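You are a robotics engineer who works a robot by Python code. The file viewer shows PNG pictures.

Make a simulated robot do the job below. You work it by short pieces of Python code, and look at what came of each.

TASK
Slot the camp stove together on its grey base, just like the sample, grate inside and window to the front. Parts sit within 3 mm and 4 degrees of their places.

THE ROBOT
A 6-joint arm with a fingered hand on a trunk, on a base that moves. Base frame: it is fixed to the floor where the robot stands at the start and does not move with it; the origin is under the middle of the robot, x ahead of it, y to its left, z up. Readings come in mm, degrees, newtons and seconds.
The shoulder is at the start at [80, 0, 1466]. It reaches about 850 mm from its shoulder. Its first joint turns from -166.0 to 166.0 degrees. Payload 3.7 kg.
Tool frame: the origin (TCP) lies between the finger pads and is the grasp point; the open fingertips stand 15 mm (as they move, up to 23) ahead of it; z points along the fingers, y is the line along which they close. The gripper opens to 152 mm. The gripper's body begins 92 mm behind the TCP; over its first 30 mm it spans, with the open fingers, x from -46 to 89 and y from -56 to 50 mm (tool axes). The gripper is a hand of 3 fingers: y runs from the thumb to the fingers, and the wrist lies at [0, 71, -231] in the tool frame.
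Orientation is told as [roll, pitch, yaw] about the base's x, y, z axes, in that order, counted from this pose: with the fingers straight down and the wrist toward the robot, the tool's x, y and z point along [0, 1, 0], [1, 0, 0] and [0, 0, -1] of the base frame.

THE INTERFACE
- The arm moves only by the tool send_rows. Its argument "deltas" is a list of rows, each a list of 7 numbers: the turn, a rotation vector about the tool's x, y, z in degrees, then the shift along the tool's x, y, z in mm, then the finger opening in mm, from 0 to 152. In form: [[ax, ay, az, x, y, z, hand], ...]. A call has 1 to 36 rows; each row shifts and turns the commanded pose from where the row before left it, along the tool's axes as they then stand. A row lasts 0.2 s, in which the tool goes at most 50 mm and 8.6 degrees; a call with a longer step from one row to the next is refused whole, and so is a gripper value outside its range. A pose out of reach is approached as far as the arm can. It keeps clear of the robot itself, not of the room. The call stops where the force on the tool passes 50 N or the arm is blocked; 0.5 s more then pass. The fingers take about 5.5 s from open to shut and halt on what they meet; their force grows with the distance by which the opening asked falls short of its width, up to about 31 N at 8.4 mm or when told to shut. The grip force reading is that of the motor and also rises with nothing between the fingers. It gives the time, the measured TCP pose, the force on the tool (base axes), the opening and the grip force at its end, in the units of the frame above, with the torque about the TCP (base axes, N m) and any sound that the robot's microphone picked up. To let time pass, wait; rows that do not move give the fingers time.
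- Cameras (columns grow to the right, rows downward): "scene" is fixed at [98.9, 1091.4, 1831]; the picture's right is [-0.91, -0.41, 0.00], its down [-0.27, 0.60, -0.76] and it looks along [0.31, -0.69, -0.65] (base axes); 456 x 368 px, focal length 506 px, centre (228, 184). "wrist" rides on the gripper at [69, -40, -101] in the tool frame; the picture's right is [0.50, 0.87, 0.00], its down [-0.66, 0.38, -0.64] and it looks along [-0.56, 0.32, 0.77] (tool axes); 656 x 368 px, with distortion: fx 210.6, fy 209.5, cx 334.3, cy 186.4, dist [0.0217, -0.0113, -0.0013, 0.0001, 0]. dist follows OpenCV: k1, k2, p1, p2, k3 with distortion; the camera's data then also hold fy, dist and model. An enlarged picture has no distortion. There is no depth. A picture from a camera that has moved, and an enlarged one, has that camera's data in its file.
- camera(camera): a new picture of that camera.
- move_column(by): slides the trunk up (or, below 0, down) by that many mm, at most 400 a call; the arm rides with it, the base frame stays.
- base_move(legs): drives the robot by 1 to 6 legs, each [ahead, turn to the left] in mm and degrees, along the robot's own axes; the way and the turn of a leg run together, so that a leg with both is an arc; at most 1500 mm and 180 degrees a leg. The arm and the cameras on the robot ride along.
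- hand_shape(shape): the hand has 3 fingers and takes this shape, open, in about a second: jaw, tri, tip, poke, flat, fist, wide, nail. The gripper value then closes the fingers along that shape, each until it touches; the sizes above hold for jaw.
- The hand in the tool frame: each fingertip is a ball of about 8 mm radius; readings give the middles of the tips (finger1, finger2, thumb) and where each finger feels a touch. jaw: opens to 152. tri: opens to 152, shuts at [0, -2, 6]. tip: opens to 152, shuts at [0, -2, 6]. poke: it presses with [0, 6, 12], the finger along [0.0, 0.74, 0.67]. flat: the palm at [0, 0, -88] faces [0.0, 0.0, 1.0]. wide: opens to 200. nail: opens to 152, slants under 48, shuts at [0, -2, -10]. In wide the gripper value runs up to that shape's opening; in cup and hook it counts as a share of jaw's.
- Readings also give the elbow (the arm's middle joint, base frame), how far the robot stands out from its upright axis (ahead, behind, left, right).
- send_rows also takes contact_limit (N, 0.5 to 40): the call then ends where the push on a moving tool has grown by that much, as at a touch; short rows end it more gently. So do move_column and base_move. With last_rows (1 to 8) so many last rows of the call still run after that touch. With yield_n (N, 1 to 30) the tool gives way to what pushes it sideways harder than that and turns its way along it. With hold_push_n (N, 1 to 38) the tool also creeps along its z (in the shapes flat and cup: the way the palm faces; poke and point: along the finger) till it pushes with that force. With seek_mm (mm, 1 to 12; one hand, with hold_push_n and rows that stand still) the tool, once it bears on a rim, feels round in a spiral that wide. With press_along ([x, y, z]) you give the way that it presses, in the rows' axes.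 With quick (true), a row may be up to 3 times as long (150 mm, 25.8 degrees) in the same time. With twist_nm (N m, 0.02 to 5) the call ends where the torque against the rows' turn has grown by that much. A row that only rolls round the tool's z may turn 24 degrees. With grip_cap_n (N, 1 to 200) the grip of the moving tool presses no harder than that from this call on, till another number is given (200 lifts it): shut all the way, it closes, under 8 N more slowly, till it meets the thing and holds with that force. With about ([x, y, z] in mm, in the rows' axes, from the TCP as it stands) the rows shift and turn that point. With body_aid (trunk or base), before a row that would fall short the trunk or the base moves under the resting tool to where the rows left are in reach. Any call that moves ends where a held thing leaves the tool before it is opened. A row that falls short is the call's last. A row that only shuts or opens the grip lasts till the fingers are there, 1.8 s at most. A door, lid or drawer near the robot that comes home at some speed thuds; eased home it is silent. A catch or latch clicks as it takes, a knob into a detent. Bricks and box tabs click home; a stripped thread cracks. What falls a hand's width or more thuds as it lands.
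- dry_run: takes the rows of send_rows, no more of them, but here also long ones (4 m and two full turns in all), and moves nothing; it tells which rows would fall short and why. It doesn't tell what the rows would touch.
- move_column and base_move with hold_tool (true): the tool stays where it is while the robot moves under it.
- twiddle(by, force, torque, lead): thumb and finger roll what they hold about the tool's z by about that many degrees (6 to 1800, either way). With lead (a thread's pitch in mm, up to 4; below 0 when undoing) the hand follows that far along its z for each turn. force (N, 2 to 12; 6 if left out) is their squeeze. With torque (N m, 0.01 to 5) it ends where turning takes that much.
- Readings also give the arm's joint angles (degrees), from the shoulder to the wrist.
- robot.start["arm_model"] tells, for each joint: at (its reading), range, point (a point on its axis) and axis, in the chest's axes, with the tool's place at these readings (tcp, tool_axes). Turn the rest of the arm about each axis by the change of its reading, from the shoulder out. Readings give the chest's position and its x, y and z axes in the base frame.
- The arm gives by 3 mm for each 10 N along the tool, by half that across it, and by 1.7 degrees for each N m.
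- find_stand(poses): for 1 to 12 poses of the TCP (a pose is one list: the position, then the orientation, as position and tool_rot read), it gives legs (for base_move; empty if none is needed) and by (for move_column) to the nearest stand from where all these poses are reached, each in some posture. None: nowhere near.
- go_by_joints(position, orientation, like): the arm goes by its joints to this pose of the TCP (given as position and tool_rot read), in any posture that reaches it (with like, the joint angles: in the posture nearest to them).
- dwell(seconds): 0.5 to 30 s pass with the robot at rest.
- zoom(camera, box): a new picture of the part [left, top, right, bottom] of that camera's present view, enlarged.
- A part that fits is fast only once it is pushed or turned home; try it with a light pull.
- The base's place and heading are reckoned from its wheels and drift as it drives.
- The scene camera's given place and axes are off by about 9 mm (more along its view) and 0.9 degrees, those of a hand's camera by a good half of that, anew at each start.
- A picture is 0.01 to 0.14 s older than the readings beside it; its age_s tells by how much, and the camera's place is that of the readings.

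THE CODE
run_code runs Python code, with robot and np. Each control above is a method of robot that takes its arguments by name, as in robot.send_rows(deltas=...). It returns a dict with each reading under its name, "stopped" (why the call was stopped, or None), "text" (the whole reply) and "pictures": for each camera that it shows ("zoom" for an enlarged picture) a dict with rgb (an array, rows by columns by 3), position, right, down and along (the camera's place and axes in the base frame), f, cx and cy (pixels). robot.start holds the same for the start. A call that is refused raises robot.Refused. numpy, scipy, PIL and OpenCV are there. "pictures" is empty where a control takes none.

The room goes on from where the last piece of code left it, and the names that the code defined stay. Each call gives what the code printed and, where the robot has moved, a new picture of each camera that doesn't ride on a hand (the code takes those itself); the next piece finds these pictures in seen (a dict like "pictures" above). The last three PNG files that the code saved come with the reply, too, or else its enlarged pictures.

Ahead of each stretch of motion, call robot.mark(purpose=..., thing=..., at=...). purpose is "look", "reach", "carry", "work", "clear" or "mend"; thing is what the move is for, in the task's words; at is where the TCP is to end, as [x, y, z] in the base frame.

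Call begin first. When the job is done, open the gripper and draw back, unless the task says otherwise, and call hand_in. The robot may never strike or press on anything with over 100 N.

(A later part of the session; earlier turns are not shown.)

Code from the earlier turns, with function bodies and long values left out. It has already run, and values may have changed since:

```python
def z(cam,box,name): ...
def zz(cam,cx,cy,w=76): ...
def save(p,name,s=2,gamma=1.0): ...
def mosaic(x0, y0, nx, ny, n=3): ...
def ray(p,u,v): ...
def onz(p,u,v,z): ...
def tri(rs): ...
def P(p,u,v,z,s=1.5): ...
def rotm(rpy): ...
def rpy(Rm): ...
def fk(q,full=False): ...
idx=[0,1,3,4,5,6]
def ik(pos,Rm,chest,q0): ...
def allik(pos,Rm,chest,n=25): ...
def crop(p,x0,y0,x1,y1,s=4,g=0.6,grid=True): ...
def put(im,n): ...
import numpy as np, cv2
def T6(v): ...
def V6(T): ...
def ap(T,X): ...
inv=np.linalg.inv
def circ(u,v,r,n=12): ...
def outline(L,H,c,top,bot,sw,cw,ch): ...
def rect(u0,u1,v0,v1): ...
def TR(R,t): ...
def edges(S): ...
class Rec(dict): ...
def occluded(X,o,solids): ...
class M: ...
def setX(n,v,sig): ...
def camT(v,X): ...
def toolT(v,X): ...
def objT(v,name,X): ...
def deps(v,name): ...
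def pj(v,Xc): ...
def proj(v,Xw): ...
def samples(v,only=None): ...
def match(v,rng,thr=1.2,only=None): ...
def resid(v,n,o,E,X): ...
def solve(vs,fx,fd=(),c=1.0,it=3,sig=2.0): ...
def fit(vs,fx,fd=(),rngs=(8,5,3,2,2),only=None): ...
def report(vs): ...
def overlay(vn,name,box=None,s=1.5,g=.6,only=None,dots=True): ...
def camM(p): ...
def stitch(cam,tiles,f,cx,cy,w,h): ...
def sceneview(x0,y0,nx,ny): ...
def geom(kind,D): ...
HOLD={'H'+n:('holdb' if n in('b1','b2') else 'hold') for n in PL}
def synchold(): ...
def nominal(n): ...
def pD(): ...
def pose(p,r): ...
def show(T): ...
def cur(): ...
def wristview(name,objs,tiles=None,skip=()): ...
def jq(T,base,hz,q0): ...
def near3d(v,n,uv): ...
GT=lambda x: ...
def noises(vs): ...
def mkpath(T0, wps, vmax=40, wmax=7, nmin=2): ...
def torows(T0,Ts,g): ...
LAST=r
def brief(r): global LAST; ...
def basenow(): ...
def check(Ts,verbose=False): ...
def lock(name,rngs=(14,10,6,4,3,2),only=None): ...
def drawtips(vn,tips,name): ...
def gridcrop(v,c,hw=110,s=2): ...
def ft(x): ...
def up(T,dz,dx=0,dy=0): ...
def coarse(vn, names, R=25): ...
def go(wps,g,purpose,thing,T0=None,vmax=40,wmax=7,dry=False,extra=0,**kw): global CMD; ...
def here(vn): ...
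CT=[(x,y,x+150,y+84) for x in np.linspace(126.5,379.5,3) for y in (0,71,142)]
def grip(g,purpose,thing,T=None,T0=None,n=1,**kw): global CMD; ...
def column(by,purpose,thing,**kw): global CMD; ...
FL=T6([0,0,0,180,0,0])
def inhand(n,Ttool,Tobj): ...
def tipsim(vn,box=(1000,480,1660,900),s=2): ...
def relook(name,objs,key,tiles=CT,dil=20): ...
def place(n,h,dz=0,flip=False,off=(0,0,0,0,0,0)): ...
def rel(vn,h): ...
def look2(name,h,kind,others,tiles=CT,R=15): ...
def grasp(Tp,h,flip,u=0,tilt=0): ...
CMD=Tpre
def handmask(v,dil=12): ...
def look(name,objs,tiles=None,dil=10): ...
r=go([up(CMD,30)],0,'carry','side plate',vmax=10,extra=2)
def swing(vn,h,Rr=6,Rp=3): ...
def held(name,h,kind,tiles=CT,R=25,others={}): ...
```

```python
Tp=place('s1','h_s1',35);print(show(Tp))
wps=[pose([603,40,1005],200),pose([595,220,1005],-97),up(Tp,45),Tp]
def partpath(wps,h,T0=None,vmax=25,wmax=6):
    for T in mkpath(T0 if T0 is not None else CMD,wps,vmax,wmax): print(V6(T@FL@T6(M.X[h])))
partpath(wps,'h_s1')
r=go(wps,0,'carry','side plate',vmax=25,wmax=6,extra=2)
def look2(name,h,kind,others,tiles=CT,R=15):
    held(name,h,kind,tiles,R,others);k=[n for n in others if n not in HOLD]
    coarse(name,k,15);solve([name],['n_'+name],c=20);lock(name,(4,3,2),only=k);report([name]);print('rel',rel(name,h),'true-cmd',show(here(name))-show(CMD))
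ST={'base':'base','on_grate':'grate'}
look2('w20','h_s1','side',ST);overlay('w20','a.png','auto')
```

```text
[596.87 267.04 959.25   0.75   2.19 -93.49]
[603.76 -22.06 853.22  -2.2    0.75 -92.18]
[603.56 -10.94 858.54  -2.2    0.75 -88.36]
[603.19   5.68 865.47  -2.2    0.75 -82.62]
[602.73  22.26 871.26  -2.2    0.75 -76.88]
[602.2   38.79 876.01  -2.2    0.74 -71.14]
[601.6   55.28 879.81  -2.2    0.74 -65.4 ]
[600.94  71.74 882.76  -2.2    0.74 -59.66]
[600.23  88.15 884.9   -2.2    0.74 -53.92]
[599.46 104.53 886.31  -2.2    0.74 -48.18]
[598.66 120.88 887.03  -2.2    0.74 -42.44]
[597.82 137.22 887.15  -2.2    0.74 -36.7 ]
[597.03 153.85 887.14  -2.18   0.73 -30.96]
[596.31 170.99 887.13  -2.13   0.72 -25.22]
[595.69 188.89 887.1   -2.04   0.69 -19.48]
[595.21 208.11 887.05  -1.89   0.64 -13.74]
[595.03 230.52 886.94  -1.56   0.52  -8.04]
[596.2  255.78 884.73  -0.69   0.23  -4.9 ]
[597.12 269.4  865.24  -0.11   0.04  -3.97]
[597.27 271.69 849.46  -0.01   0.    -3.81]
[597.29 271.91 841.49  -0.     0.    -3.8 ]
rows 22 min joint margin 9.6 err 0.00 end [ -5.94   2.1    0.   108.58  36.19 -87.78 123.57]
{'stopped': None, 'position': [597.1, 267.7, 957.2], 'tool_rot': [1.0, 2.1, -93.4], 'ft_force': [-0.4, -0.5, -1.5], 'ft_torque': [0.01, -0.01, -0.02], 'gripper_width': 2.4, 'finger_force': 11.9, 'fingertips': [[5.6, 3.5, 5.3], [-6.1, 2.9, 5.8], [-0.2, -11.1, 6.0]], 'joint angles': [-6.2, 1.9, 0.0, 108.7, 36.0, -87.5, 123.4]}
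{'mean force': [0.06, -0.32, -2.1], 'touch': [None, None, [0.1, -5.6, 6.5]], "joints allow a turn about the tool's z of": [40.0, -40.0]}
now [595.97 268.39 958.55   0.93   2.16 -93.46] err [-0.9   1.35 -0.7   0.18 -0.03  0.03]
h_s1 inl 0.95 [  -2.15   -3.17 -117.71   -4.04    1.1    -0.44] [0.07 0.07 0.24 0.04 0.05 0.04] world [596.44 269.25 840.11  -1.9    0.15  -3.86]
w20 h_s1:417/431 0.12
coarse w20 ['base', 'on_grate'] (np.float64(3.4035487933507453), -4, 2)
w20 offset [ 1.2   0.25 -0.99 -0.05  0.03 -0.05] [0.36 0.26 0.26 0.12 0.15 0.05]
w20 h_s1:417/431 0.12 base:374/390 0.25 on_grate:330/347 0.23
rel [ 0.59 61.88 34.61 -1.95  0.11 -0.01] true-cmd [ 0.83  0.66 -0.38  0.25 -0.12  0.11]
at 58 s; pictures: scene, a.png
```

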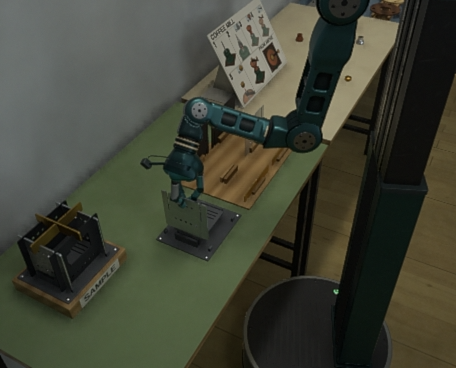

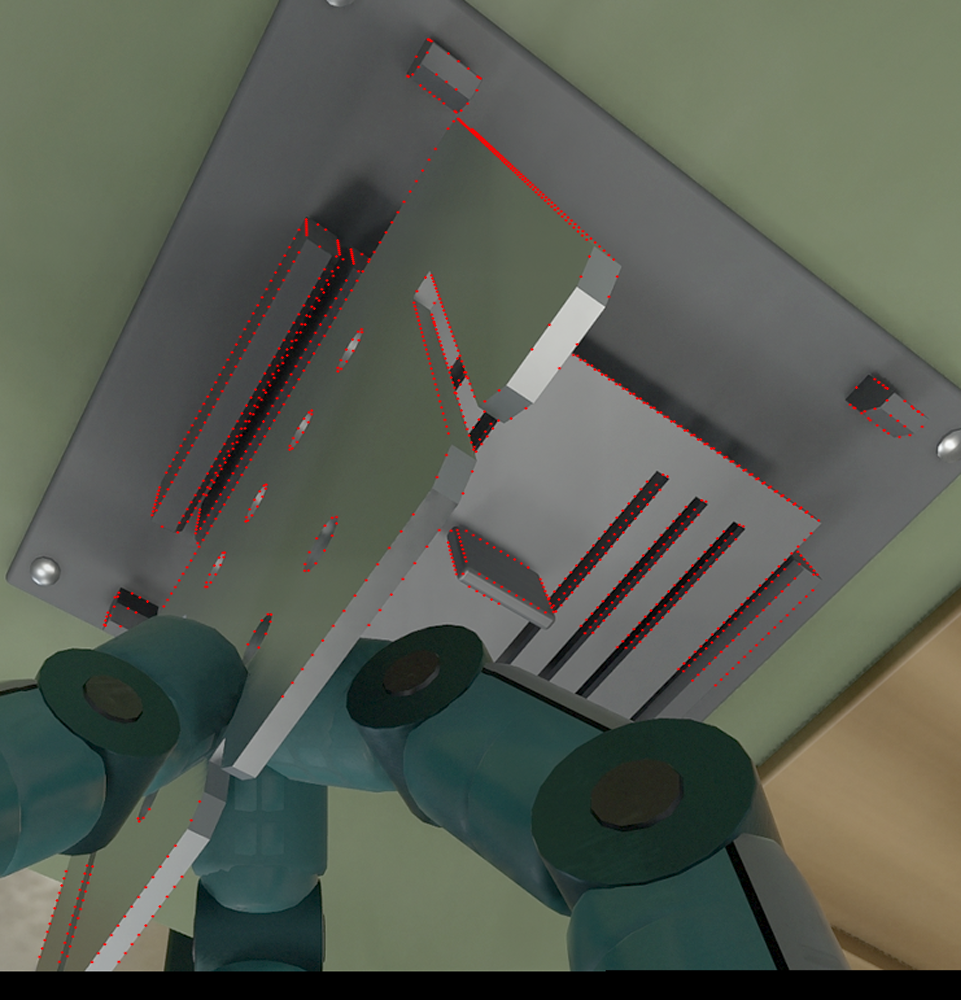

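```python
def shift(T,d,rz=0):
    T=T.copy();T[:3,3]+=T6(M.X['base'])[:3,:3]@np.array(d,float);T[:3,:3]=T6([0,0,0,0,0,rz])[:3,:3]@T[:3,:3];return T
e=rel('w20','h_s1');T0=here('w20')
r=go([shift(T0,[-e[0],65-e[1],27.5-e[2]])],0,'carry','side plate',T0=T0,vmax=6,extra=2)
look2('w21','h_s1','side',ST);overlay('w21','a.png','auto')
```

```text
rows 5 min joint margin 27.8 err 0.00 end [ -6.66   2.06   0.   107.    35.81 -86.04 122.93]
{'stopped': None, 'position': [595.3, 270.7, 950.7], 'tool_rot': [1.0, 2.1, -93.4], 'ft_force': [0.1, -0.3, -1.7], 'ft_torque': [0.02, 0.02, 0.04], 'gripper_width': 2.4, 'finger_force': 11.7, 'fingertips': [[5.6, 3.5, 5.3], [-6.1, 2.9, 5.8], [-0.2, -11.1, 6.0]], 'joint angles': [-6.7, 1.7, 0.0, 107.2, 35.9, -85.8, 122.8]}
{'mean force': [0.1, 0.63, -2.21], 'touch': [None, None, [0.0, -6.0, 5.6]], "joints allow a turn about the tool's z of": [40.0, -50.0]}
now [596.59 270.61 951.76   0.92   2.16 -93.39] err [-0.73 -0.24  0.   -0.08  0.08 -0.01]
h_s1 inl 0.94 [  -1.72   -2.54 -117.73   -3.71    0.88   -0.38] [0.07 0.07 0.24 0.04 0.05 0.04] world [596.3  272.47 833.48  -1.58  -0.06  -3.78]
w21 h_s1:417/431 0.12
coarse w21 ['base', 'on_grate'] (np.float64(3.354408872176838), -4, 3)
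w21 offset [ 1.2   0.37 -0.04 -0.07  0.04  0.03] [0.38 0.23 0.27 0.12 0.16 0.05]
w21 h_s1:417/431 0.12 base:307/326 0.20 on_grate:366/385 0.26
rel [ 0.26 64.97 27.03 -1.64 -0.1  -0.01] true-cmd [-0.2  -0.64 -0.48 -0.   -0.01 -0.05]
at 59 s; pictures: scene, a.png
```

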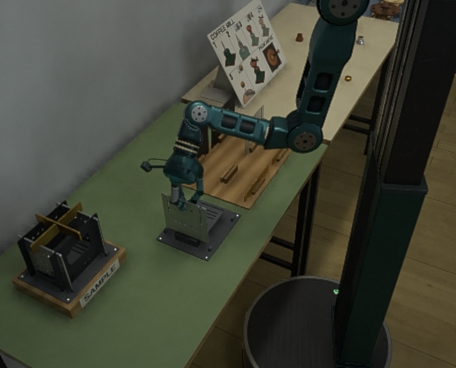

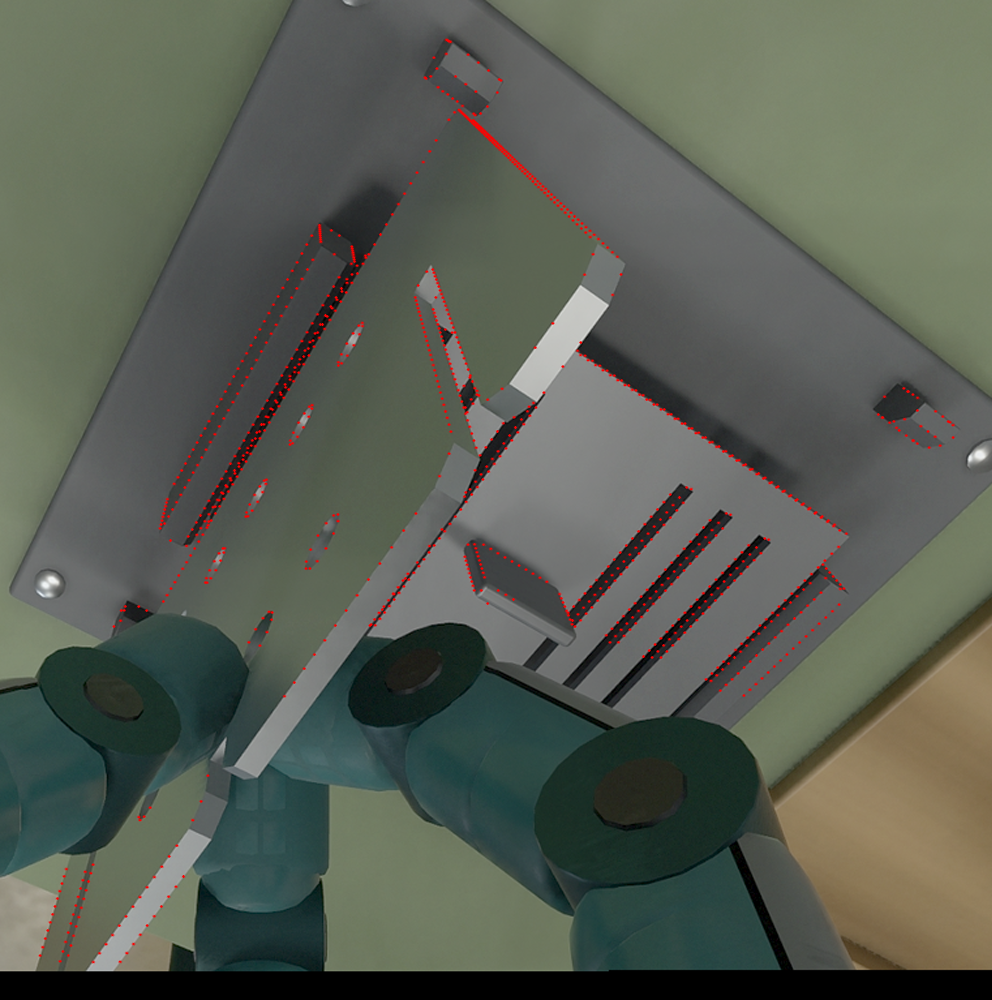

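```python
e=rel('w21','h_s1');T0=here('w21');dy=112*np.sin(np.radians(e[3]))
r=go([shift(T0,[0,0,-8]),shift(T0,[-.1,dy,-15]),shift(T0,[-.1,dy,-e[2]-.5])],0,'carry','side plate',T0=T0,vmax=4,extra=2,contact_limit=6)
look2('w22','h_s1','side',ST);overlay('w22','a.png','auto')
```

```text
rows 11 min joint margin 29.3 err 0.00 end [ -6.08   1.03   0.   102.06  36.38 -81.52 118.98]
{'stopped': None, 'position': [596.2, 266.7, 923.2], 'tool_rot': [1.0, 2.1, -93.4], 'ft_force': [0.0, 0.6, -2.0], 'ft_torque': [0.03, -0.03, -0.01], 'gripper_width': 2.4, 'finger_force': 12.1, 'fingertips': [[5.6, 3.5, 5.3], [-6.1, 2.9, 5.8], [-0.2, -11.1, 6.0]], 'joint angles': [-6.1, 0.8, 0.0, 102.3, 36.5, -81.5, 118.9]}
{'mean force': [0.18, 0.38, -1.89], 'touch': [None, None, [0.1, -5.6, 5.8]], "joints allow a turn about the tool's z of": [40.0, -50.0]}
now [595.55 268.38 924.1    0.87   2.18 -93.49] err [-1.26  1.35  0.35 -0.13  0.12 -0.06]
h_s1 inl 0.89 [  -1.95    0.24 -117.84   -2.28    1.01   -0.37] [0.09 0.1  0.24 0.06 0.05 0.05] world [596.12 272.18 805.88  -0.13   0.09  -3.81]
w22 h_s1:346/369 0.13
coarse w22 ['base', 'on_grate'] (np.float64(3.347165229294988), -5, 4)
w22 offset [ 1.35  0.42 -0.52 -0.01  0.   -0.03] [0.3  0.16 0.25 0.11 0.16 0.05]
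w22 h_s1:346/369 0.13 base:261/272 0.15 on_grate:300/310 0.23
rel [ 0.18 64.7  -0.08 -0.15  0.08  0.02] true-cmd [ 0.38 -0.    0.43 -0.06  0.06  0.01]
at 61 s; pictures: scene, a.png
```

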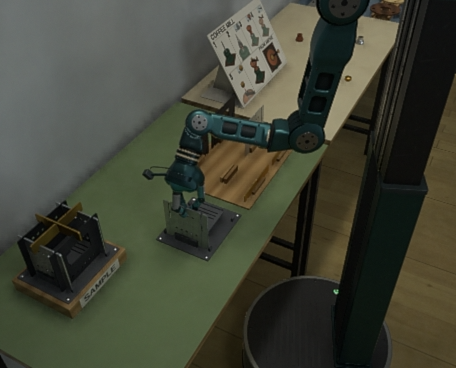

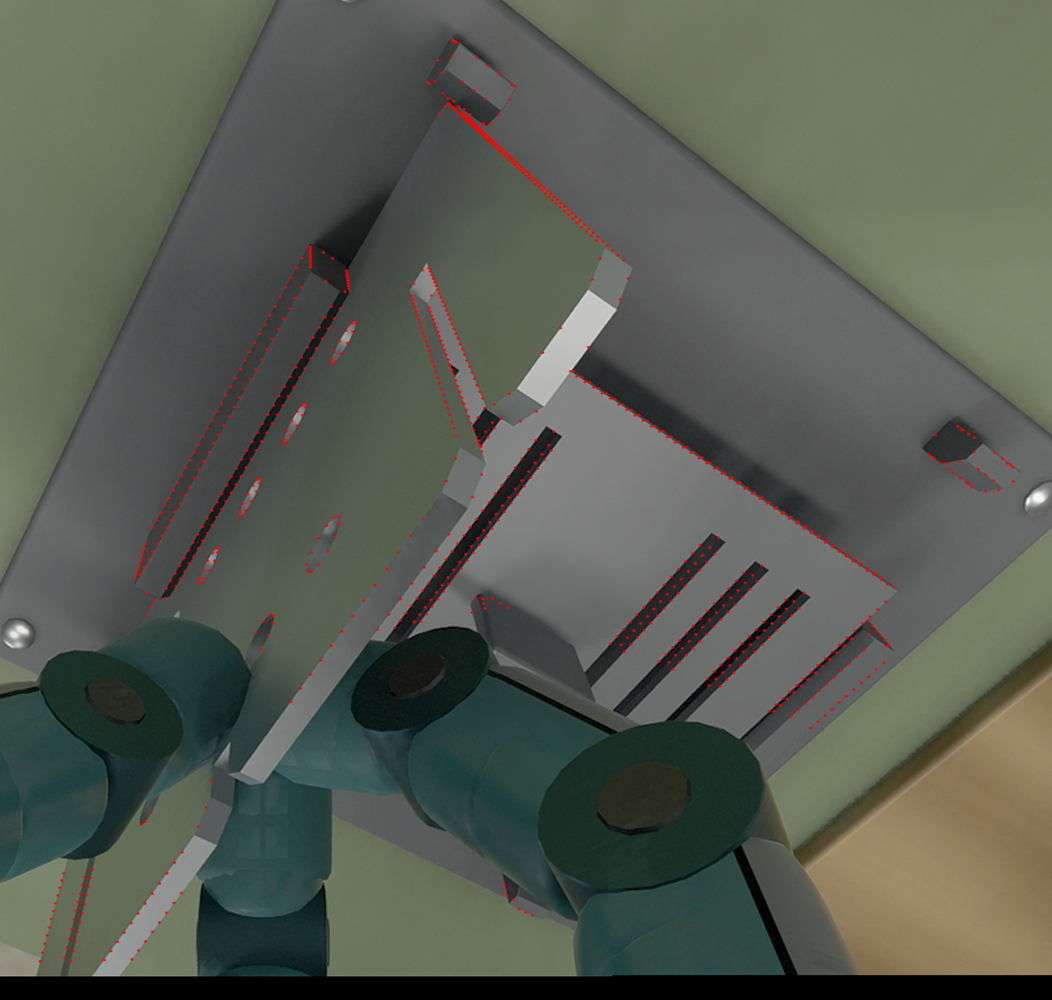

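```python
LASTG=0
r=grip(26,'clear','side plate',up(here('w22'),-.8),here('w22'),n=2)
Tg=grasp(T6(M.X['s2']),112,False)@T6([0,.5,0,0,0,0])
wps=[up(CMD,45),up(CMD,55,0,-30),up(Tg,55,0,30),up(Tg,45),Tg]
for T in mkpath(CMD,wps,40,7): print(show(T))
r=go(wps,26,'reach','side plate')
relook('w23',{'s2':'side','Hs2':'hold'},['s2']);overlay('w23','a.png','auto')
setX('on_s1',nominal('s1'),[1,.3,.2,2,.1,.5]);ST['on_s1']='side'
def scenecheck(name,free,fn='b.png',extra={}):
    sv=sceneview(125,155,2,2);sv['objs']={**ST,**extra};M.views[name]=sv;handmask(sv,6)
    fit([name],free,rngs=(6,4,3,2));report([name])
    for n in free: print(n,M.X[n]-nominal(n[3:]),M.sd[n])
    overlay(name,fn,'auto')
scenecheck('sc3',['on_s1','on_grate'])
```

```text
{'stopped': None, 'position': [596.4, 266.6, 921.7], 'tool_rot': [1.0, 2.1, -93.4], 'ft_force': [-0.6, -0.3, 0.1], 'ft_torque': [-0.03, -0.03, -0.01], 'gripper_width': 26.6, 'finger_force': 0.1, 'fingertips': [[17.9, 9.4, 5.8], [-17.7, 9.5, 5.9], [0.1, -21.8, 6.2]], 'joint angles': [-6.1, 0.8, 0.0, 102.0, 36.5, -81.2, 118.8]}
{'mean force': [-0.15, 0.01, 0.17], "joints allow a turn about the tool's z of": [40.0, -50.0]}
[597.19 266.65 936.57   0.94   2.13 -93.42]
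[597.19 261.86 962.41   0.94   2.13 -93.42]
[596.94 228.   975.93   0.9    2.04 -97.05]
[ 596.46  192.46  977.37    0.83    1.88 -103.98]
[ 595.98  158.75  978.2     0.76    1.72 -110.9 ]
[ 595.51  125.82  978.78    0.69    1.56 -117.83]
[ 595.03   93.34  979.2     0.61    1.4  -124.75]
[ 594.55   61.17  979.52    0.54    1.23 -131.68]
[ 594.08   29.23  979.76    0.47    1.07 -138.6 ]
[ 593.6    -2.71  979.94    0.4     0.91 -145.53]
[ 593.12  -34.88  980.05    0.32    0.75 -152.45]
[ 592.65  -67.36  980.05    0.25    0.59 -159.38]
[ 592.17 -100.3   979.9     0.18    0.43 -166.3 ]
[ 591.69 -134.    979.49    0.11    0.27 -173.23]
[ 591.22 -169.54  978.47    0.03    0.1   179.85]
[ 590.97 -203.42  965.18   -0.      0.02  176.21]
[ 590.97 -208.21  939.33   -0.      0.02  176.21]
[ 590.97 -208.58  926.15   -0.      0.02  176.21]
rows 18 min joint margin 22.1 err 0.00 end [ 70.17   7.01   0.    95.85  29.62 -75.63 131.49]
{'stopped': None, 'position': [589.5, -207.3, 926.0], 'tool_rot': [-0.2, 0.0, 176.5], 'ft_force': [0.1, -1.0, 0.0], 'ft_torque': [0.01, -0.02, -0.02], 'gripper_width': 26.4, 'finger_force': 0.0, 'fingertips': [[17.9, 9.4, 5.8], [-17.7, 9.5, 5.9], [0.1, -21.8, 6.2]], 'joint angles': [70.5, 7.1, 0.0, 95.6, 30.0, -75.9, 130.9]}
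{"joints allow a turn about the tool's z of": [30.0, -70.0]}
now [ 590.09 -208.56  924.99   -0.22   -0.02  176.48] err [-0.87  0.02 -1.16 -0.22 -0.04  0.28]
coarse w23 ['s2'] (np.float64(2.8650972450444607), -4, 3)
w23 offset [ 0.77  0.34 -0.22  0.01 -0.03 -0.03] [0.05 0.05 0.18 0.05 0.04 0.04]
true-cmd [-1.55 -0.1  -0.44 -0.24 -0.02  0.32]
sc3 base:364/380 0.16 on_grate:394/397 0.25 on_s1:610/633 0.14
on_s1 [ 0.11 -0.05  0.01 -0.01 -0.   -0.02] [0.16 0.2  0.18 0.1  0.08 0.08]
on_grate [ 0.33  0.05  0.06  0.01 -0.    0.22] [0.2  0.28 0.3  0.09 0.1  0.18]
at 67 s; pictures: scene, a.png, b.png
```

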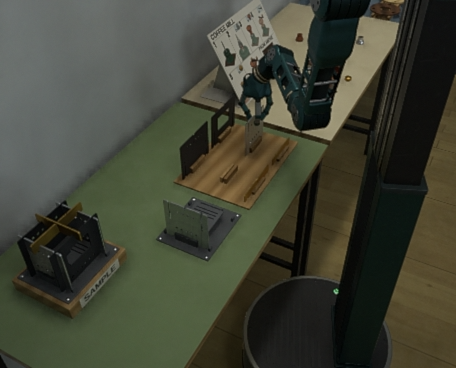

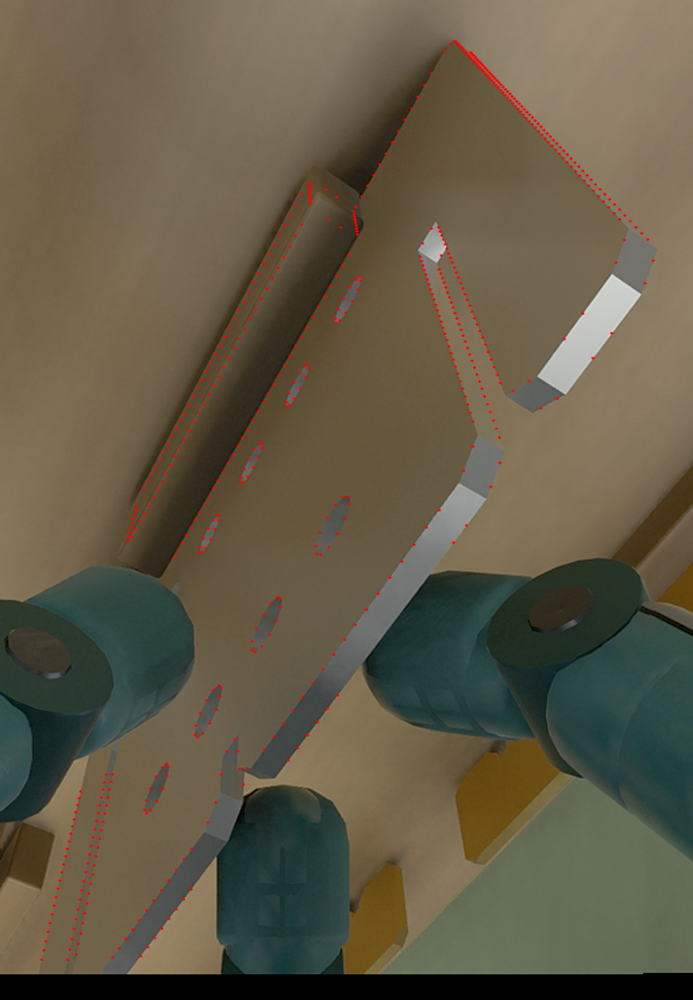

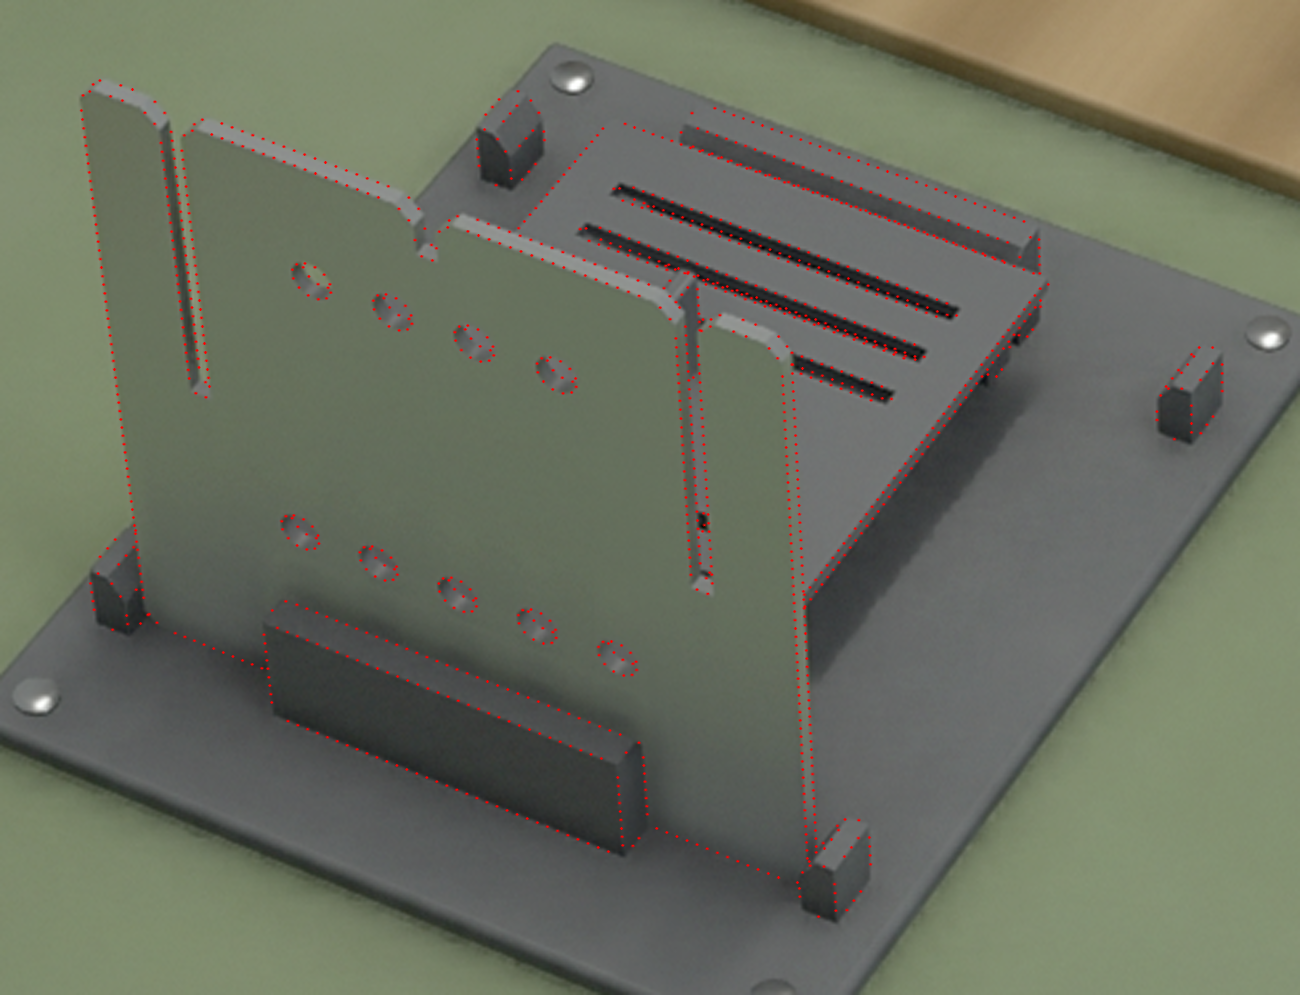

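```python
LASTG=26
r=grip(0,'reach','side plate',Tg,here('w23'),n=3,grip_cap_n=12)
inhand('h_s2',Tg,T6(M.X['s2']));print(M.X['h_s2'])
held('w24','h_s2','side',others={'Hs2':'hold'})
assert abs(M.X['h_s2'][2]+118)<2 and LAST['finger_force']>9
r=go([up(CMD,42)],0,'carry','side plate',vmax=10,extra=2)
held('w25','h_s2','side');overlay('w25','a.png','auto')
```

```text
{'stopped': None, 'position': [592.6, -209.1, 926.2], 'tool_rot': [0.4, 0.4, 176.0], 'ft_force': [1.1, -0.3, -0.4], 'ft_torque': [-0.01, 0.02, 0.0], 'gripper_width': 1.2, 'finger_force': 11.5, 'fingertips': [[6.0, 2.8, 5.0], [-5.7, 3.5, 4.6], [-0.1, -11.4, 7.5]], 'joint angles': [70.1, 6.7, 0.0, 96.2, 29.6, -75.2, 131.5]}
{'mean force': [0.11, -0.09, 0.01], 'touch': [[3.5, -1.0, 5.5], [-3.3, -1.3, 5.2], [-0.2, -5.6, 8.0]], "joints allow a turn about the tool's z of": [30.0, -70.0]}
[   0.     4.5 -118.     0.     0.    -0. ]
h_s2 inl 0.95 [  -0.27    3.33 -117.72   -0.64   -0.16    0.18] [0.07 0.08 0.22 0.05 0.04 0.04] world [ 595.97 -209.3   808.39   -0.26   -0.49  -93.83]
w24 h_s2:382/397 0.09
rows 9 min joint margin 31.6 err 0.00 end [ 70.16   8.13   0.   103.63  28.81 -83.41 135.92]
{'stopped': None, 'position': [591.6, -208.3, 969.3], 'tool_rot': [0.4, 0.3, 175.9], 'ft_force': [-0.1, -0.7, -2.8], 'ft_torque': [0.01, 0.02, -0.01], 'gripper_width': 1.6, 'finger_force': 11.6, 'fingertips': [[6.0, 2.8, 5.0], [-5.7, 3.5, 4.6], [-0.1, -11.4, 7.5]], 'joint angles': [70.2, 7.9, 0.0, 104.1, 28.7, -83.3, 136.0]}
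{'mean force': [-0.09, 0.12, -2.03], 'touch': [[6.7, -3.1, 6.3], [-6.4, -2.5, 5.8], [0.2, -5.2, 6.5]], "joints allow a turn about the tool's z of": [30.0, -60.0]}
now [ 592.17 -209.07  969.38    0.32    0.34  176.01] err [ 1.2  -0.49  1.23  0.32  0.32 -0.2 ]
h_s2 inl 0.99 [  -0.33   -1.53 -117.41   -3.09   -0.14    0.21] [0.07 0.07 0.23 0.04 0.04 0.04] world [ 590.98 -209.03  851.93   -2.77   -0.5   -93.84]
w25 h_s2:429/431 0.08
at 72 s; pictures: scene, a.png
```

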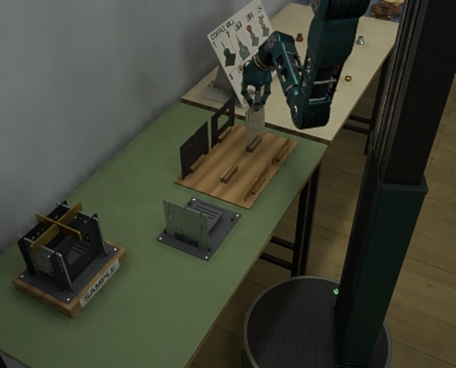

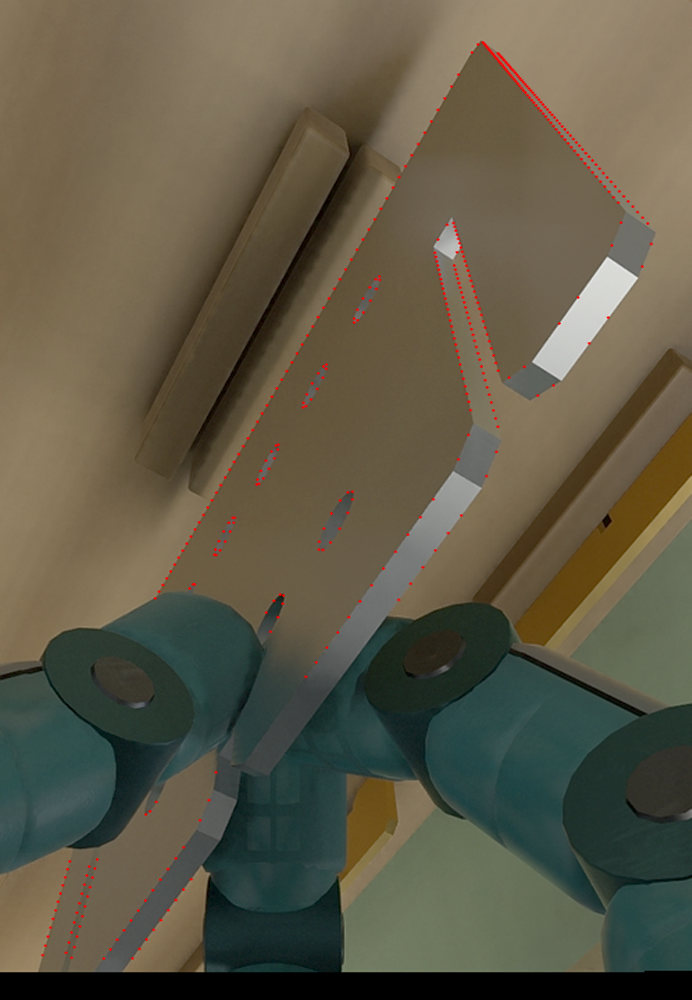

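```python
def placeV(n,h,dz=0,flip=False):
    Tp=T6(M.X['base'])@T6(np.array(nominal(n),float)+[0,0,dz,0,0,180*flip]);H=T6(M.X[h])
    Rz=T6([0,0,0,0,0,V6(Tp)[5]-M.X[h][5]]);Rz[:3,3]=Tp[:3,3]-Rz[:3,:3]@H[:3,3];return Rz@FL
Tp=placeV('s2','h_s2',34);print(show(Tp))
T0=CMD@T6(V6(inv(CMD)@M.views['w25']['tool'])*.7)
wps=[pose([592,-60,978],220),up(Tp,22,0,-10),Tp]
r=go(wps,0,'carry','side plate',T0=T0,vmax=25,wmax=6,extra=2)
look2('w26','h_s2','side',ST);overlay('w26','a.png','auto')
```

```text
[589.11 143.75 957.91   0.     0.   -94.01]
rows 20 min joint margin 8.8 err 0.00 end [  16.05   -3.02    0.    114.68   40.91 -102.59  108.81]
{'stopped': None, 'position': [590.7, 143.6, 957.5], 'tool_rot': [-0.2, 0.0, -94.3], 'ft_force': [0.4, 0.0, -1.8], 'ft_torque': [-0.01, 0.0, 0.02], 'gripper_width': 1.6, 'finger_force': 11.6, 'fingertips': [[6.0, 2.8, 5.0], [-5.7, 3.5, 4.6], [-0.1, -11.4, 7.5]], 'joint angles': [16.0, -2.8, 0.0, 114.6, 40.8, -102.6, 109.2]}
{'mean force': [0.48, 0.26, -2.0], 'touch': [[4.7, -2.5, 6.7], [-5.3, -1.5, 6.0], [-0.7, -4.9, 6.8]], "joints allow a turn about the tool's z of": [60.0, -20.0]}
now [591.33 142.94 958.21  -0.25  -0.15 -94.28] err [ 2.22 -0.81  0.3  -0.25 -0.15 -0.28]
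h_s2 inl 0.93 [  -0.26   -1.68 -117.38   -3.18   -0.17    0.23] [0.07 0.07 0.25 0.04 0.05 0.05] world [590.16 141.5  840.47  -3.25   0.05  -4.06]
w26 h_s2:393/411 0.10
coarse w26 ['base', 'on_grate'] (np.float64(3.538272270069986), 1, 1)
w26 offset [-0.25 -0.66 -0.7  -0.22  0.02  0.01] [0.18 0.13 0.11 0.05 0.08 0.03]
w26 h_s2:393/411 0.10 base:186/186 0.29 on_grate:937/999 0.21 on_s1:238/248 0.43
rel [  1.33 -65.41  34.68  -3.47   0.03  -0.27] true-cmd [ 1.71  0.2   0.64 -0.21 -0.29 -0.29]
at 77 s; pictures: scene, a.png
```

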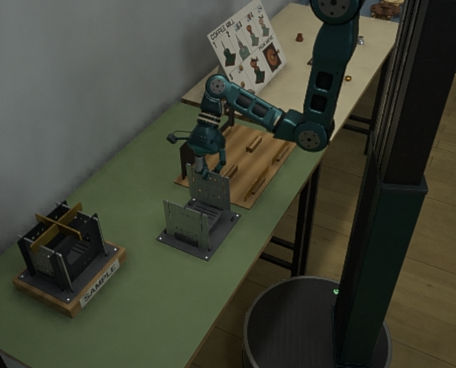

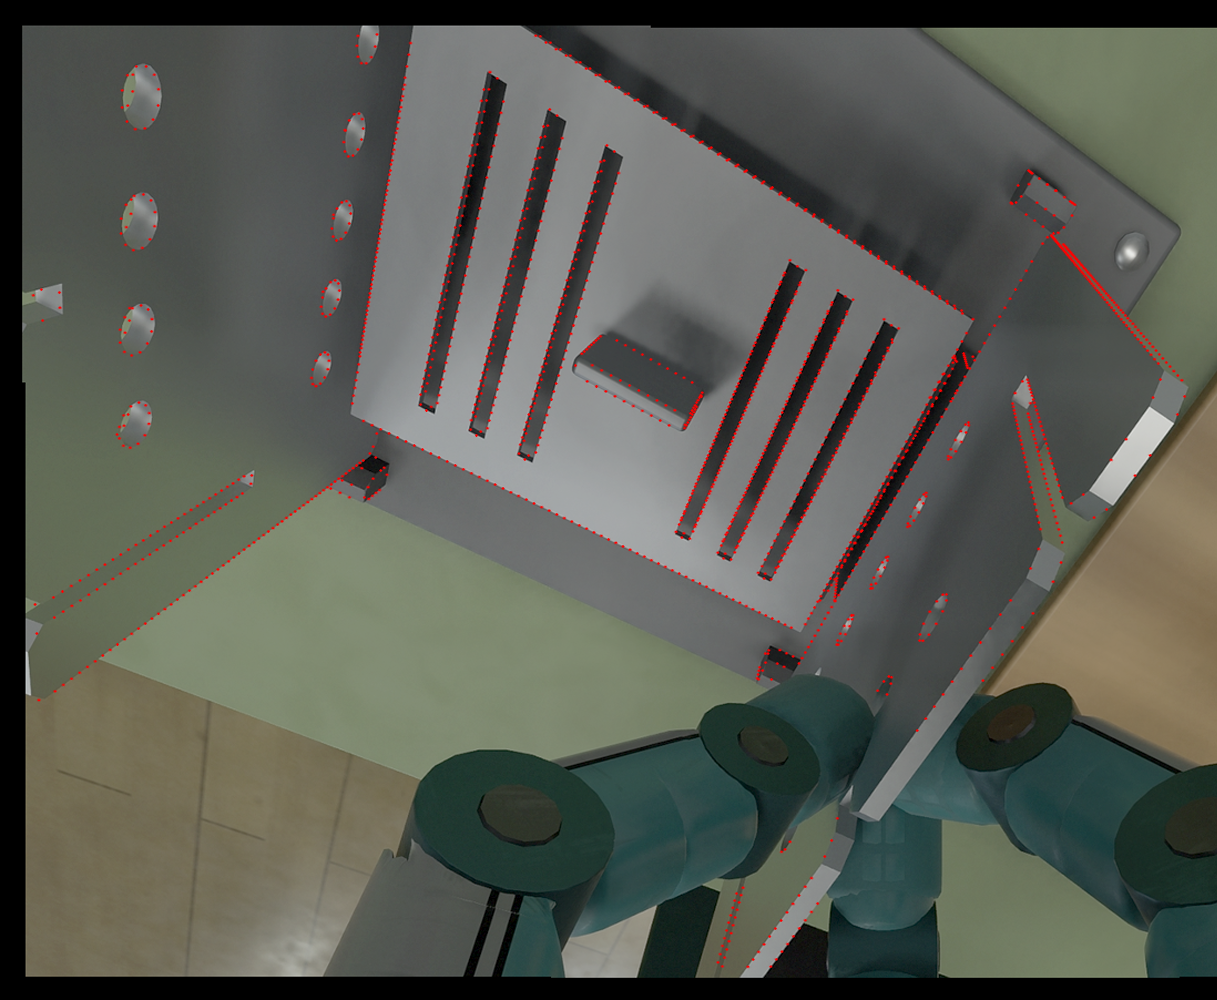

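```python
e=rel('w26','h_s2');T0=here('w26');dy=112*np.sin(np.radians(e[3]));cx,cy=-e[0]*.8,-65-e[1]
wps=[shift(T0,[cx,cy,-4],-e[5]),shift(T0,[cx,cy,17-e[2]],-e[5]),shift(T0,[cx,cy+dy,13-e[2]],-e[5]),shift(T0,[cx,cy+dy,-e[2]-.8],-e[5])]
r=go(wps,0,'carry','side plate',T0=T0,vmax=4,extra=2,contact_limit=6)
look2('w27','h_s2','side',ST);overlay('w27','a.png','auto')
```

```text
rows 14 min joint margin 12.5 err 0.00 end [ 17.18  -3.89   0.   108.    39.98 -97.75 103.11]
{'stopped': None, 'position': [586.8, 137.9, 921.6], 'tool_rot': [-0.2, -0.1, -93.9], 'ft_force': [-0.3, 0.3, 1.1], 'ft_torque': [0.06, -0.01, -0.01], 'gripper_width': 1.7, 'finger_force': 11.9, 'fingertips': [[6.0, 2.8, 5.0], [-5.7, 3.5, 4.6], [-0.1, -11.4, 7.5]], 'joint angles': [17.4, -4.2, 0.0, 108.3, 40.3, -97.9, 102.8]}
{'mean force': [-0.18, 0.28, 0.14], 'touch': [[4.7, -1.8, 4.9], [-5.0, -2.2, 5.1], [-0.4, -4.6, 6.8]], "joints allow a turn about the tool's z of": [60.0, -30.0]}
now [588.39 137.12 923.53  -0.21  -0.1  -93.81] err [-0.95 -0.55  0.46 -0.01  0.19  0.22]
h_s2 inl 0.92 [  -0.12    4.65 -117.31    0.11   -0.24    0.06] [0.07 0.1  0.23 0.06 0.05 0.05] world [587.34 141.98 805.25   0.01  -0.04  -3.8 ]
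w27 h_s2:343/364 0.08
coarse w27 ['base', 'on_grate'] (np.float64(3.4024863839552606), 1, 2)
w27 offset [ 0.85 -0.14 -1.   -0.01 -0.1  -0.03] [0.15 0.11 0.13 0.07 0.08 0.03]
w27 h_s2:343/364 0.08 base:119/122 0.22 on_grate:961/975 0.19 on_s1:101/121 0.37
rel [ -0.66 -65.22  -0.26  -0.     0.06   0.03] true-cmd [-0.89 -0.08  0.49 -0.1   0.18  0.21]
at 80 s; pictures: scene, a.png
```

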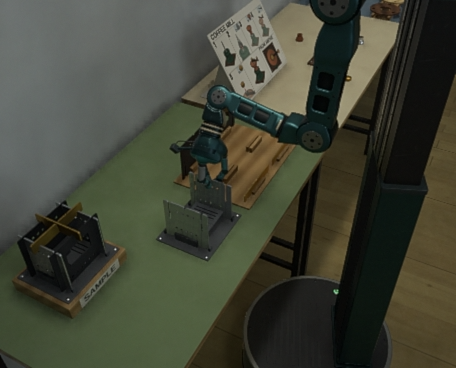

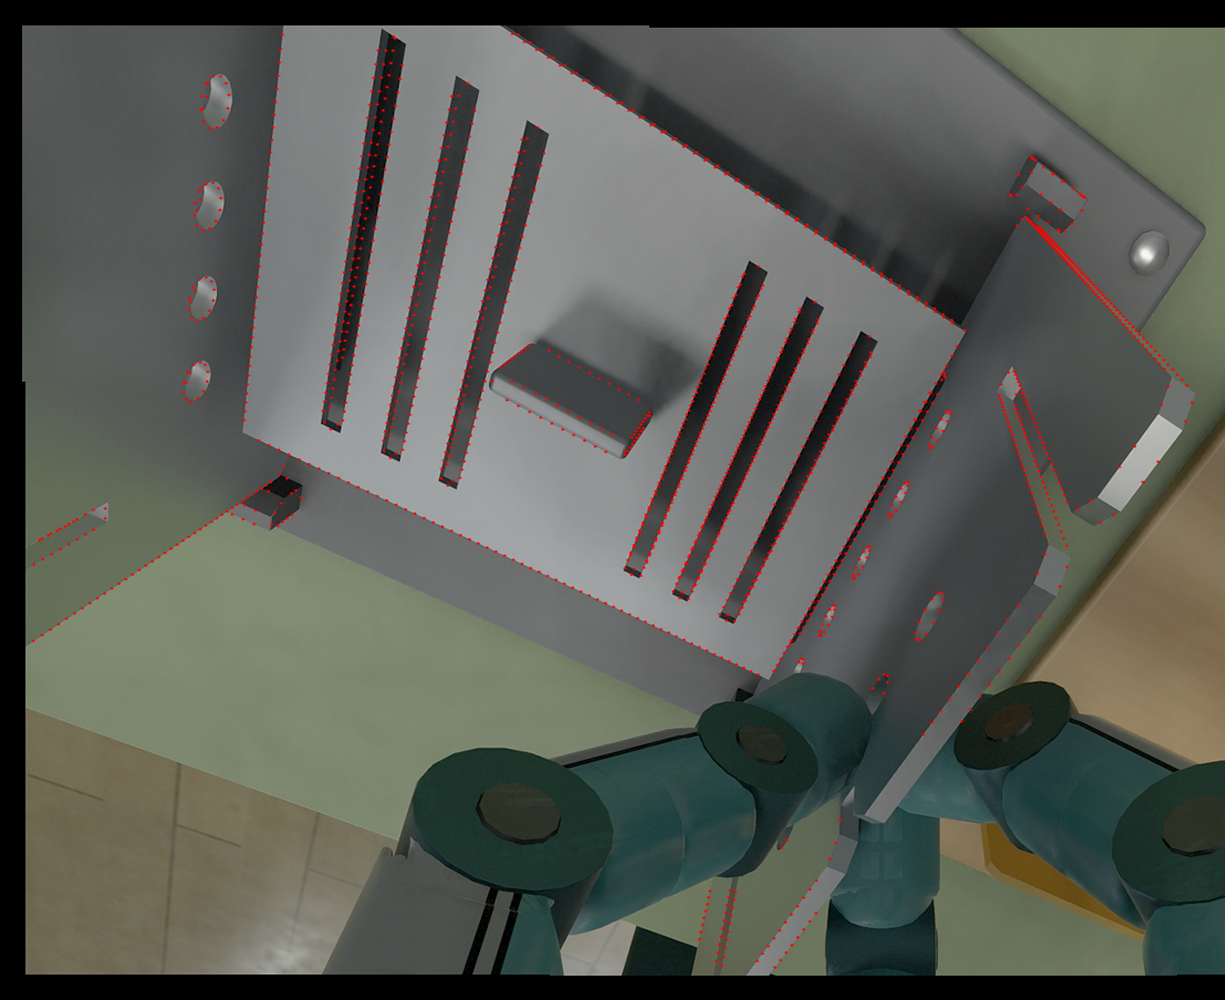

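```python
Cs=camT(M.views['sc0'],M.X);spc=dict(position=Cs[:3,3],right=Cs[:3,0],down=Cs[:3,1],along=Cs[:3,2],f=505.5,cx=228,cy=184)
print('table',[P(spc,*q,800,3) for q in [(983,435),(556,1100),(535,308),(0,1046),(108,1100)]],'leg',P(spc,878,878,0,3))
p=robot.zoom(camera='scene',box=[236,190,456,368])['pictures']['zoom'];save(p,'a.png',2.5,0.45);print(p['f'],p['cx'],p['cy'])
def gp(n,h,tilt): return grasp(T6(M.X[n]),h,False,tilt=tilt)
def pp(n,h,tilt,dz=0): return grasp(T6(M.X['base'])@T6(np.array(nominal(n),float)+[0,0,dz,0,0,0]),h,False,tilt=tilt)
def ev(T,B,hz,q0=(-50,10,0,110,15,-80,155)):
    q,e=jq(T,B,hz,q0);return '%s %.1f'%(np.round(q[idx]),e)
for tilt in(0,8):
  Q=(259,416,-88);Pp=(266,216,-88)
  print('tilt',tilt)
  print(' win',ev(gp('win',112,tilt),Pp,1466),ev(pp('win',112,tilt,140),Q,1466),ev(pp('win',112,tilt),Q,1466))
  for hz in(1466,1440,1410): print(' back',hz,ev(gp('back',112,tilt),Q,hz),ev(pp('back',112,tilt,140),Q,hz),ev(pp('back',112,tilt),Q,hz),'b1',ev(gp('b1',21,tilt),Q,hz),ev(pp('b1',21,tilt,30),Q,hz))
```

```text
table [array([ 368.39, -329.12,  800.  ]), array([427.63, 604.84, 800.  ]), array([ 976.23, -363.9 ,  800.  ]), array([840.02, 740.74, 800.  ]), array([733.43, 742.06, 800.  ])] leg [ 416.99 -281.33    0.  ]
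1045.2 -15.4 -12.4
tilt 0
 win [-44.  41.  40.  33. -52. 126.] 0.0 [ -58.    0.  137.   17. -100.  162.] 0.0 [-58. -10. 114.  18. -69. 152.] 0.0
 back 1466 [-45.  54.  13.  39. -40. 116.] 7.4 [-65.  14. 119.  12. -94. 166.] 0.0 [-65.   6.  97.  13. -65. 160.] 0.0 b1 [-24.  18.  60.  39. -62. 106.] 0.0 [-62.  -0. 116.  14. -79. 160.] 0.0
 back 1440 [-45.  51.  25.  33. -48. 124.] 0.0 [ -65.   17.  122.   12. -100.  167.] 0.0 [-65.   6. 102.  13. -71. 161.] 0.0 b1 [-24.  17.  69.  37. -67. 111.] 0.0 [-62.   2. 120.  14. -84. 161.] 0.0
 back 1410 [-45.  47.  40.  29. -58. 132.] 0.0 [ -65.   20.  124.   12. -106.  169.] 0.0 [-65.   8. 107.  12. -77. 163.] 0.0 b1 [-24.  16.  77.  36. -73. 115.] 0.0 [-62.   4. 125.  14. -91. 163.] 0.0
tilt 8
 win [-47.  35.  51.  24. -50. 131.] 0.0 [-65.  -2. 139.   6. -97. 161.] 0.0 [-65. -12. 116.   7. -64. 157.] 0.0
 back 1466 [-48.  46.  30.  26. -42. 126.] 0.0 [-71.  12. 121.   2. -92. 165.] 0.0 [-71.   4.  99.   3. -62. 164.] 0.0 b1 [-27.  12.  68.  36. -56. 106.] 0.0 [-69.  -2. 118.   4. -75. 162.] 0.0
 back 1440 [-48.  42.  43.  23. -50. 132.] 0.0 [-71.  15. 123.   2. -98. 165.] 0.0 [-71.   5. 104.   3. -68. 164.] 0.0 b1 [-27.  11.  76.  33. -62. 110.] 0.0 [-69.  -0. 122.   4. -81. 162.] 0.0
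 back 1410 [-48.  41.  52.  21. -57. 135.] 0.0 [ -71.   19.  126.    3. -104.  165.] 0.0 [-71.   6. 109.   3. -74. 164.] 0.0 b1 [-27.  11.  83.  32. -67. 114.] 0.0 [-69.   2. 126.   4. -88. 163.] 0.0
at 80 s; pictures: a.png
```

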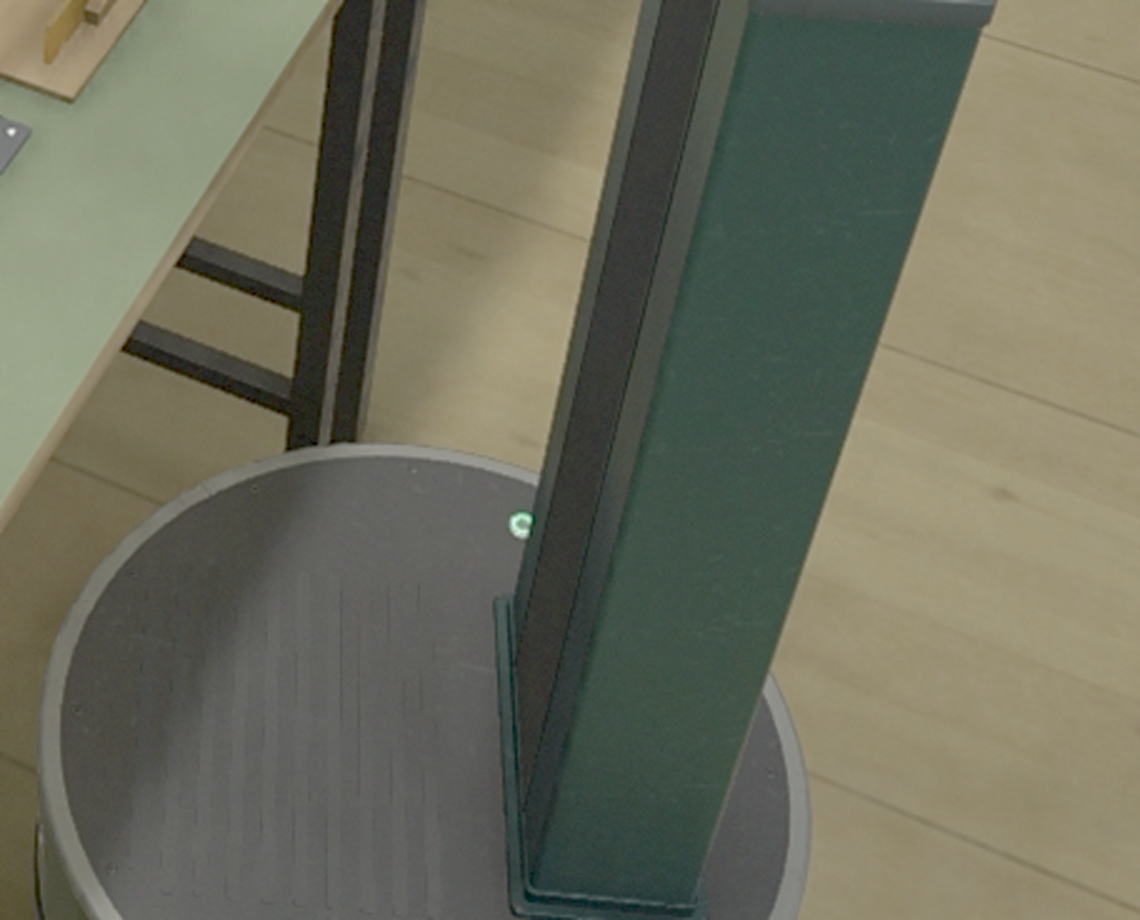

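```python
pz=dict(spc,f=1045.2,cx=-15.4,cy=-12.4);Bi=inv(T6([235.4,38.7,0,0,0,18.2]))
for zb in(260,290,320): print(zb,[ap(Bi,P(pz,*q,zb,2.5))[:2] for q in [(515,600),(527,893),(697,897),(40,750),(810,830),(380,445)]])
r=grip(26,'clear','side plate',n=2)
Tg=grasp(T6(M.X['win']*[1,1,1,.5,1,1]),112,False)@T6([0,.5,0,0,0,0]);Tg=pose(Tg[:3,3],show(Tg)[5]);print(show(Tg))
T0=here('w27');wps=[up(T0,45),up(T0,55,10,-30),up(Tg,55,-10,30),up(Tg,55)]
r=go(wps,26,'reach','window wall',T0=T0)
setX('on_s2',nominal('s2'),[1,.3,.2,2,.1,.5]);ST['on_s2']='side'
scenecheck('sc4',['on_s1','on_s2','on_grate'])
```

```text
260 [array([ -69.31, -116.79]), array([-65.7 , 114.96]), array([-176.28,  106.28]), array([262.01,  41.61]), array([-256.34,   49.01]), array([  26.19, -249.41])]
290 [array([-64.4 , -94.74]), array([-60.85, 132.63]), array([-169.35,  124.11]), array([260.67,  60.66]), array([-247.89,   67.93]), array([  29.3 , -224.86])]
320 [array([-59.49, -72.7 ]), array([-56.01, 150.29]), array([-162.41,  141.94]), array([259.32,  79.71]), array([-239.44,   86.84]), array([  32.41, -200.31])]
{'stopped': None, 'position': [588.3, 137.9, 922.3], 'tool_rot': [-0.2, -0.1, -93.9], 'ft_force': [0.7, 0.1, 0.3], 'ft_torque': [-0.02, 0.0, -0.03], 'gripper_width': 26.7, 'finger_force': 0.0, 'fingertips': [[17.8, 10.3, 5.4], [-17.9, 10.9, 6.3], [-0.2, -21.4, 6.6]], 'joint angles': [17.3, -4.2, 0.0, 108.1, 40.2, -97.7, 102.7]}
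{'mean force': [0.07, -0.07, 0.8], "joints allow a turn about the tool's z of": [60.0, -30.0]}
[ 709.31 -216.44  926.12    0.      0.    176.22]
rows 17 min joint margin 6.3 err 0.00 end [ 58.25  23.36   0.    83.86  23.21 -74.42 144.17]
{'stopped': None, 'position': [709.6, -216.5, 978.2], 'tool_rot': [-0.1, 0.1, 176.5], 'ft_force': [-0.1, -1.2, 0.4], 'ft_torque': [0.0, -0.02, 0.0], 'gripper_width': 26.7, 'finger_force': 0.0, 'fingertips': [[17.8, 10.3, 5.4], [-17.9, 10.9, 6.3], [-0.2, -21.4, 6.6]], 'joint angles': [58.4, 23.2, 0.0, 83.5, 23.6, -73.9, 143.6]}
{"joints allow a turn about the tool's z of": [20.0, -120.0]}
now [ 708.91 -217.23  979.26   -0.18    0.23  176.41] err [-0.4  -0.79 -1.87 -0.18  0.23  0.2 ]
sc4 base:256/262 0.20 on_grate:390/397 0.27 on_s1:619/633 0.13 on_s2:600/624 0.17
on_s1 [ 0.11 -0.04  0.01 -0.01 -0.   -0.01] [0.16 0.2  0.18 0.1  0.07 0.08]
on_s2 [-0.77 -0.05 -0.01 -0.01 -0.   -0.05] [0.16 0.21 0.18 0.11 0.08 0.09]
on_grate [ 0.34  0.03  0.06  0.01 -0.01  0.22] [0.2  0.28 0.3  0.09 0.1  0.18]
at 86 s; pictures: scene, b.png
```

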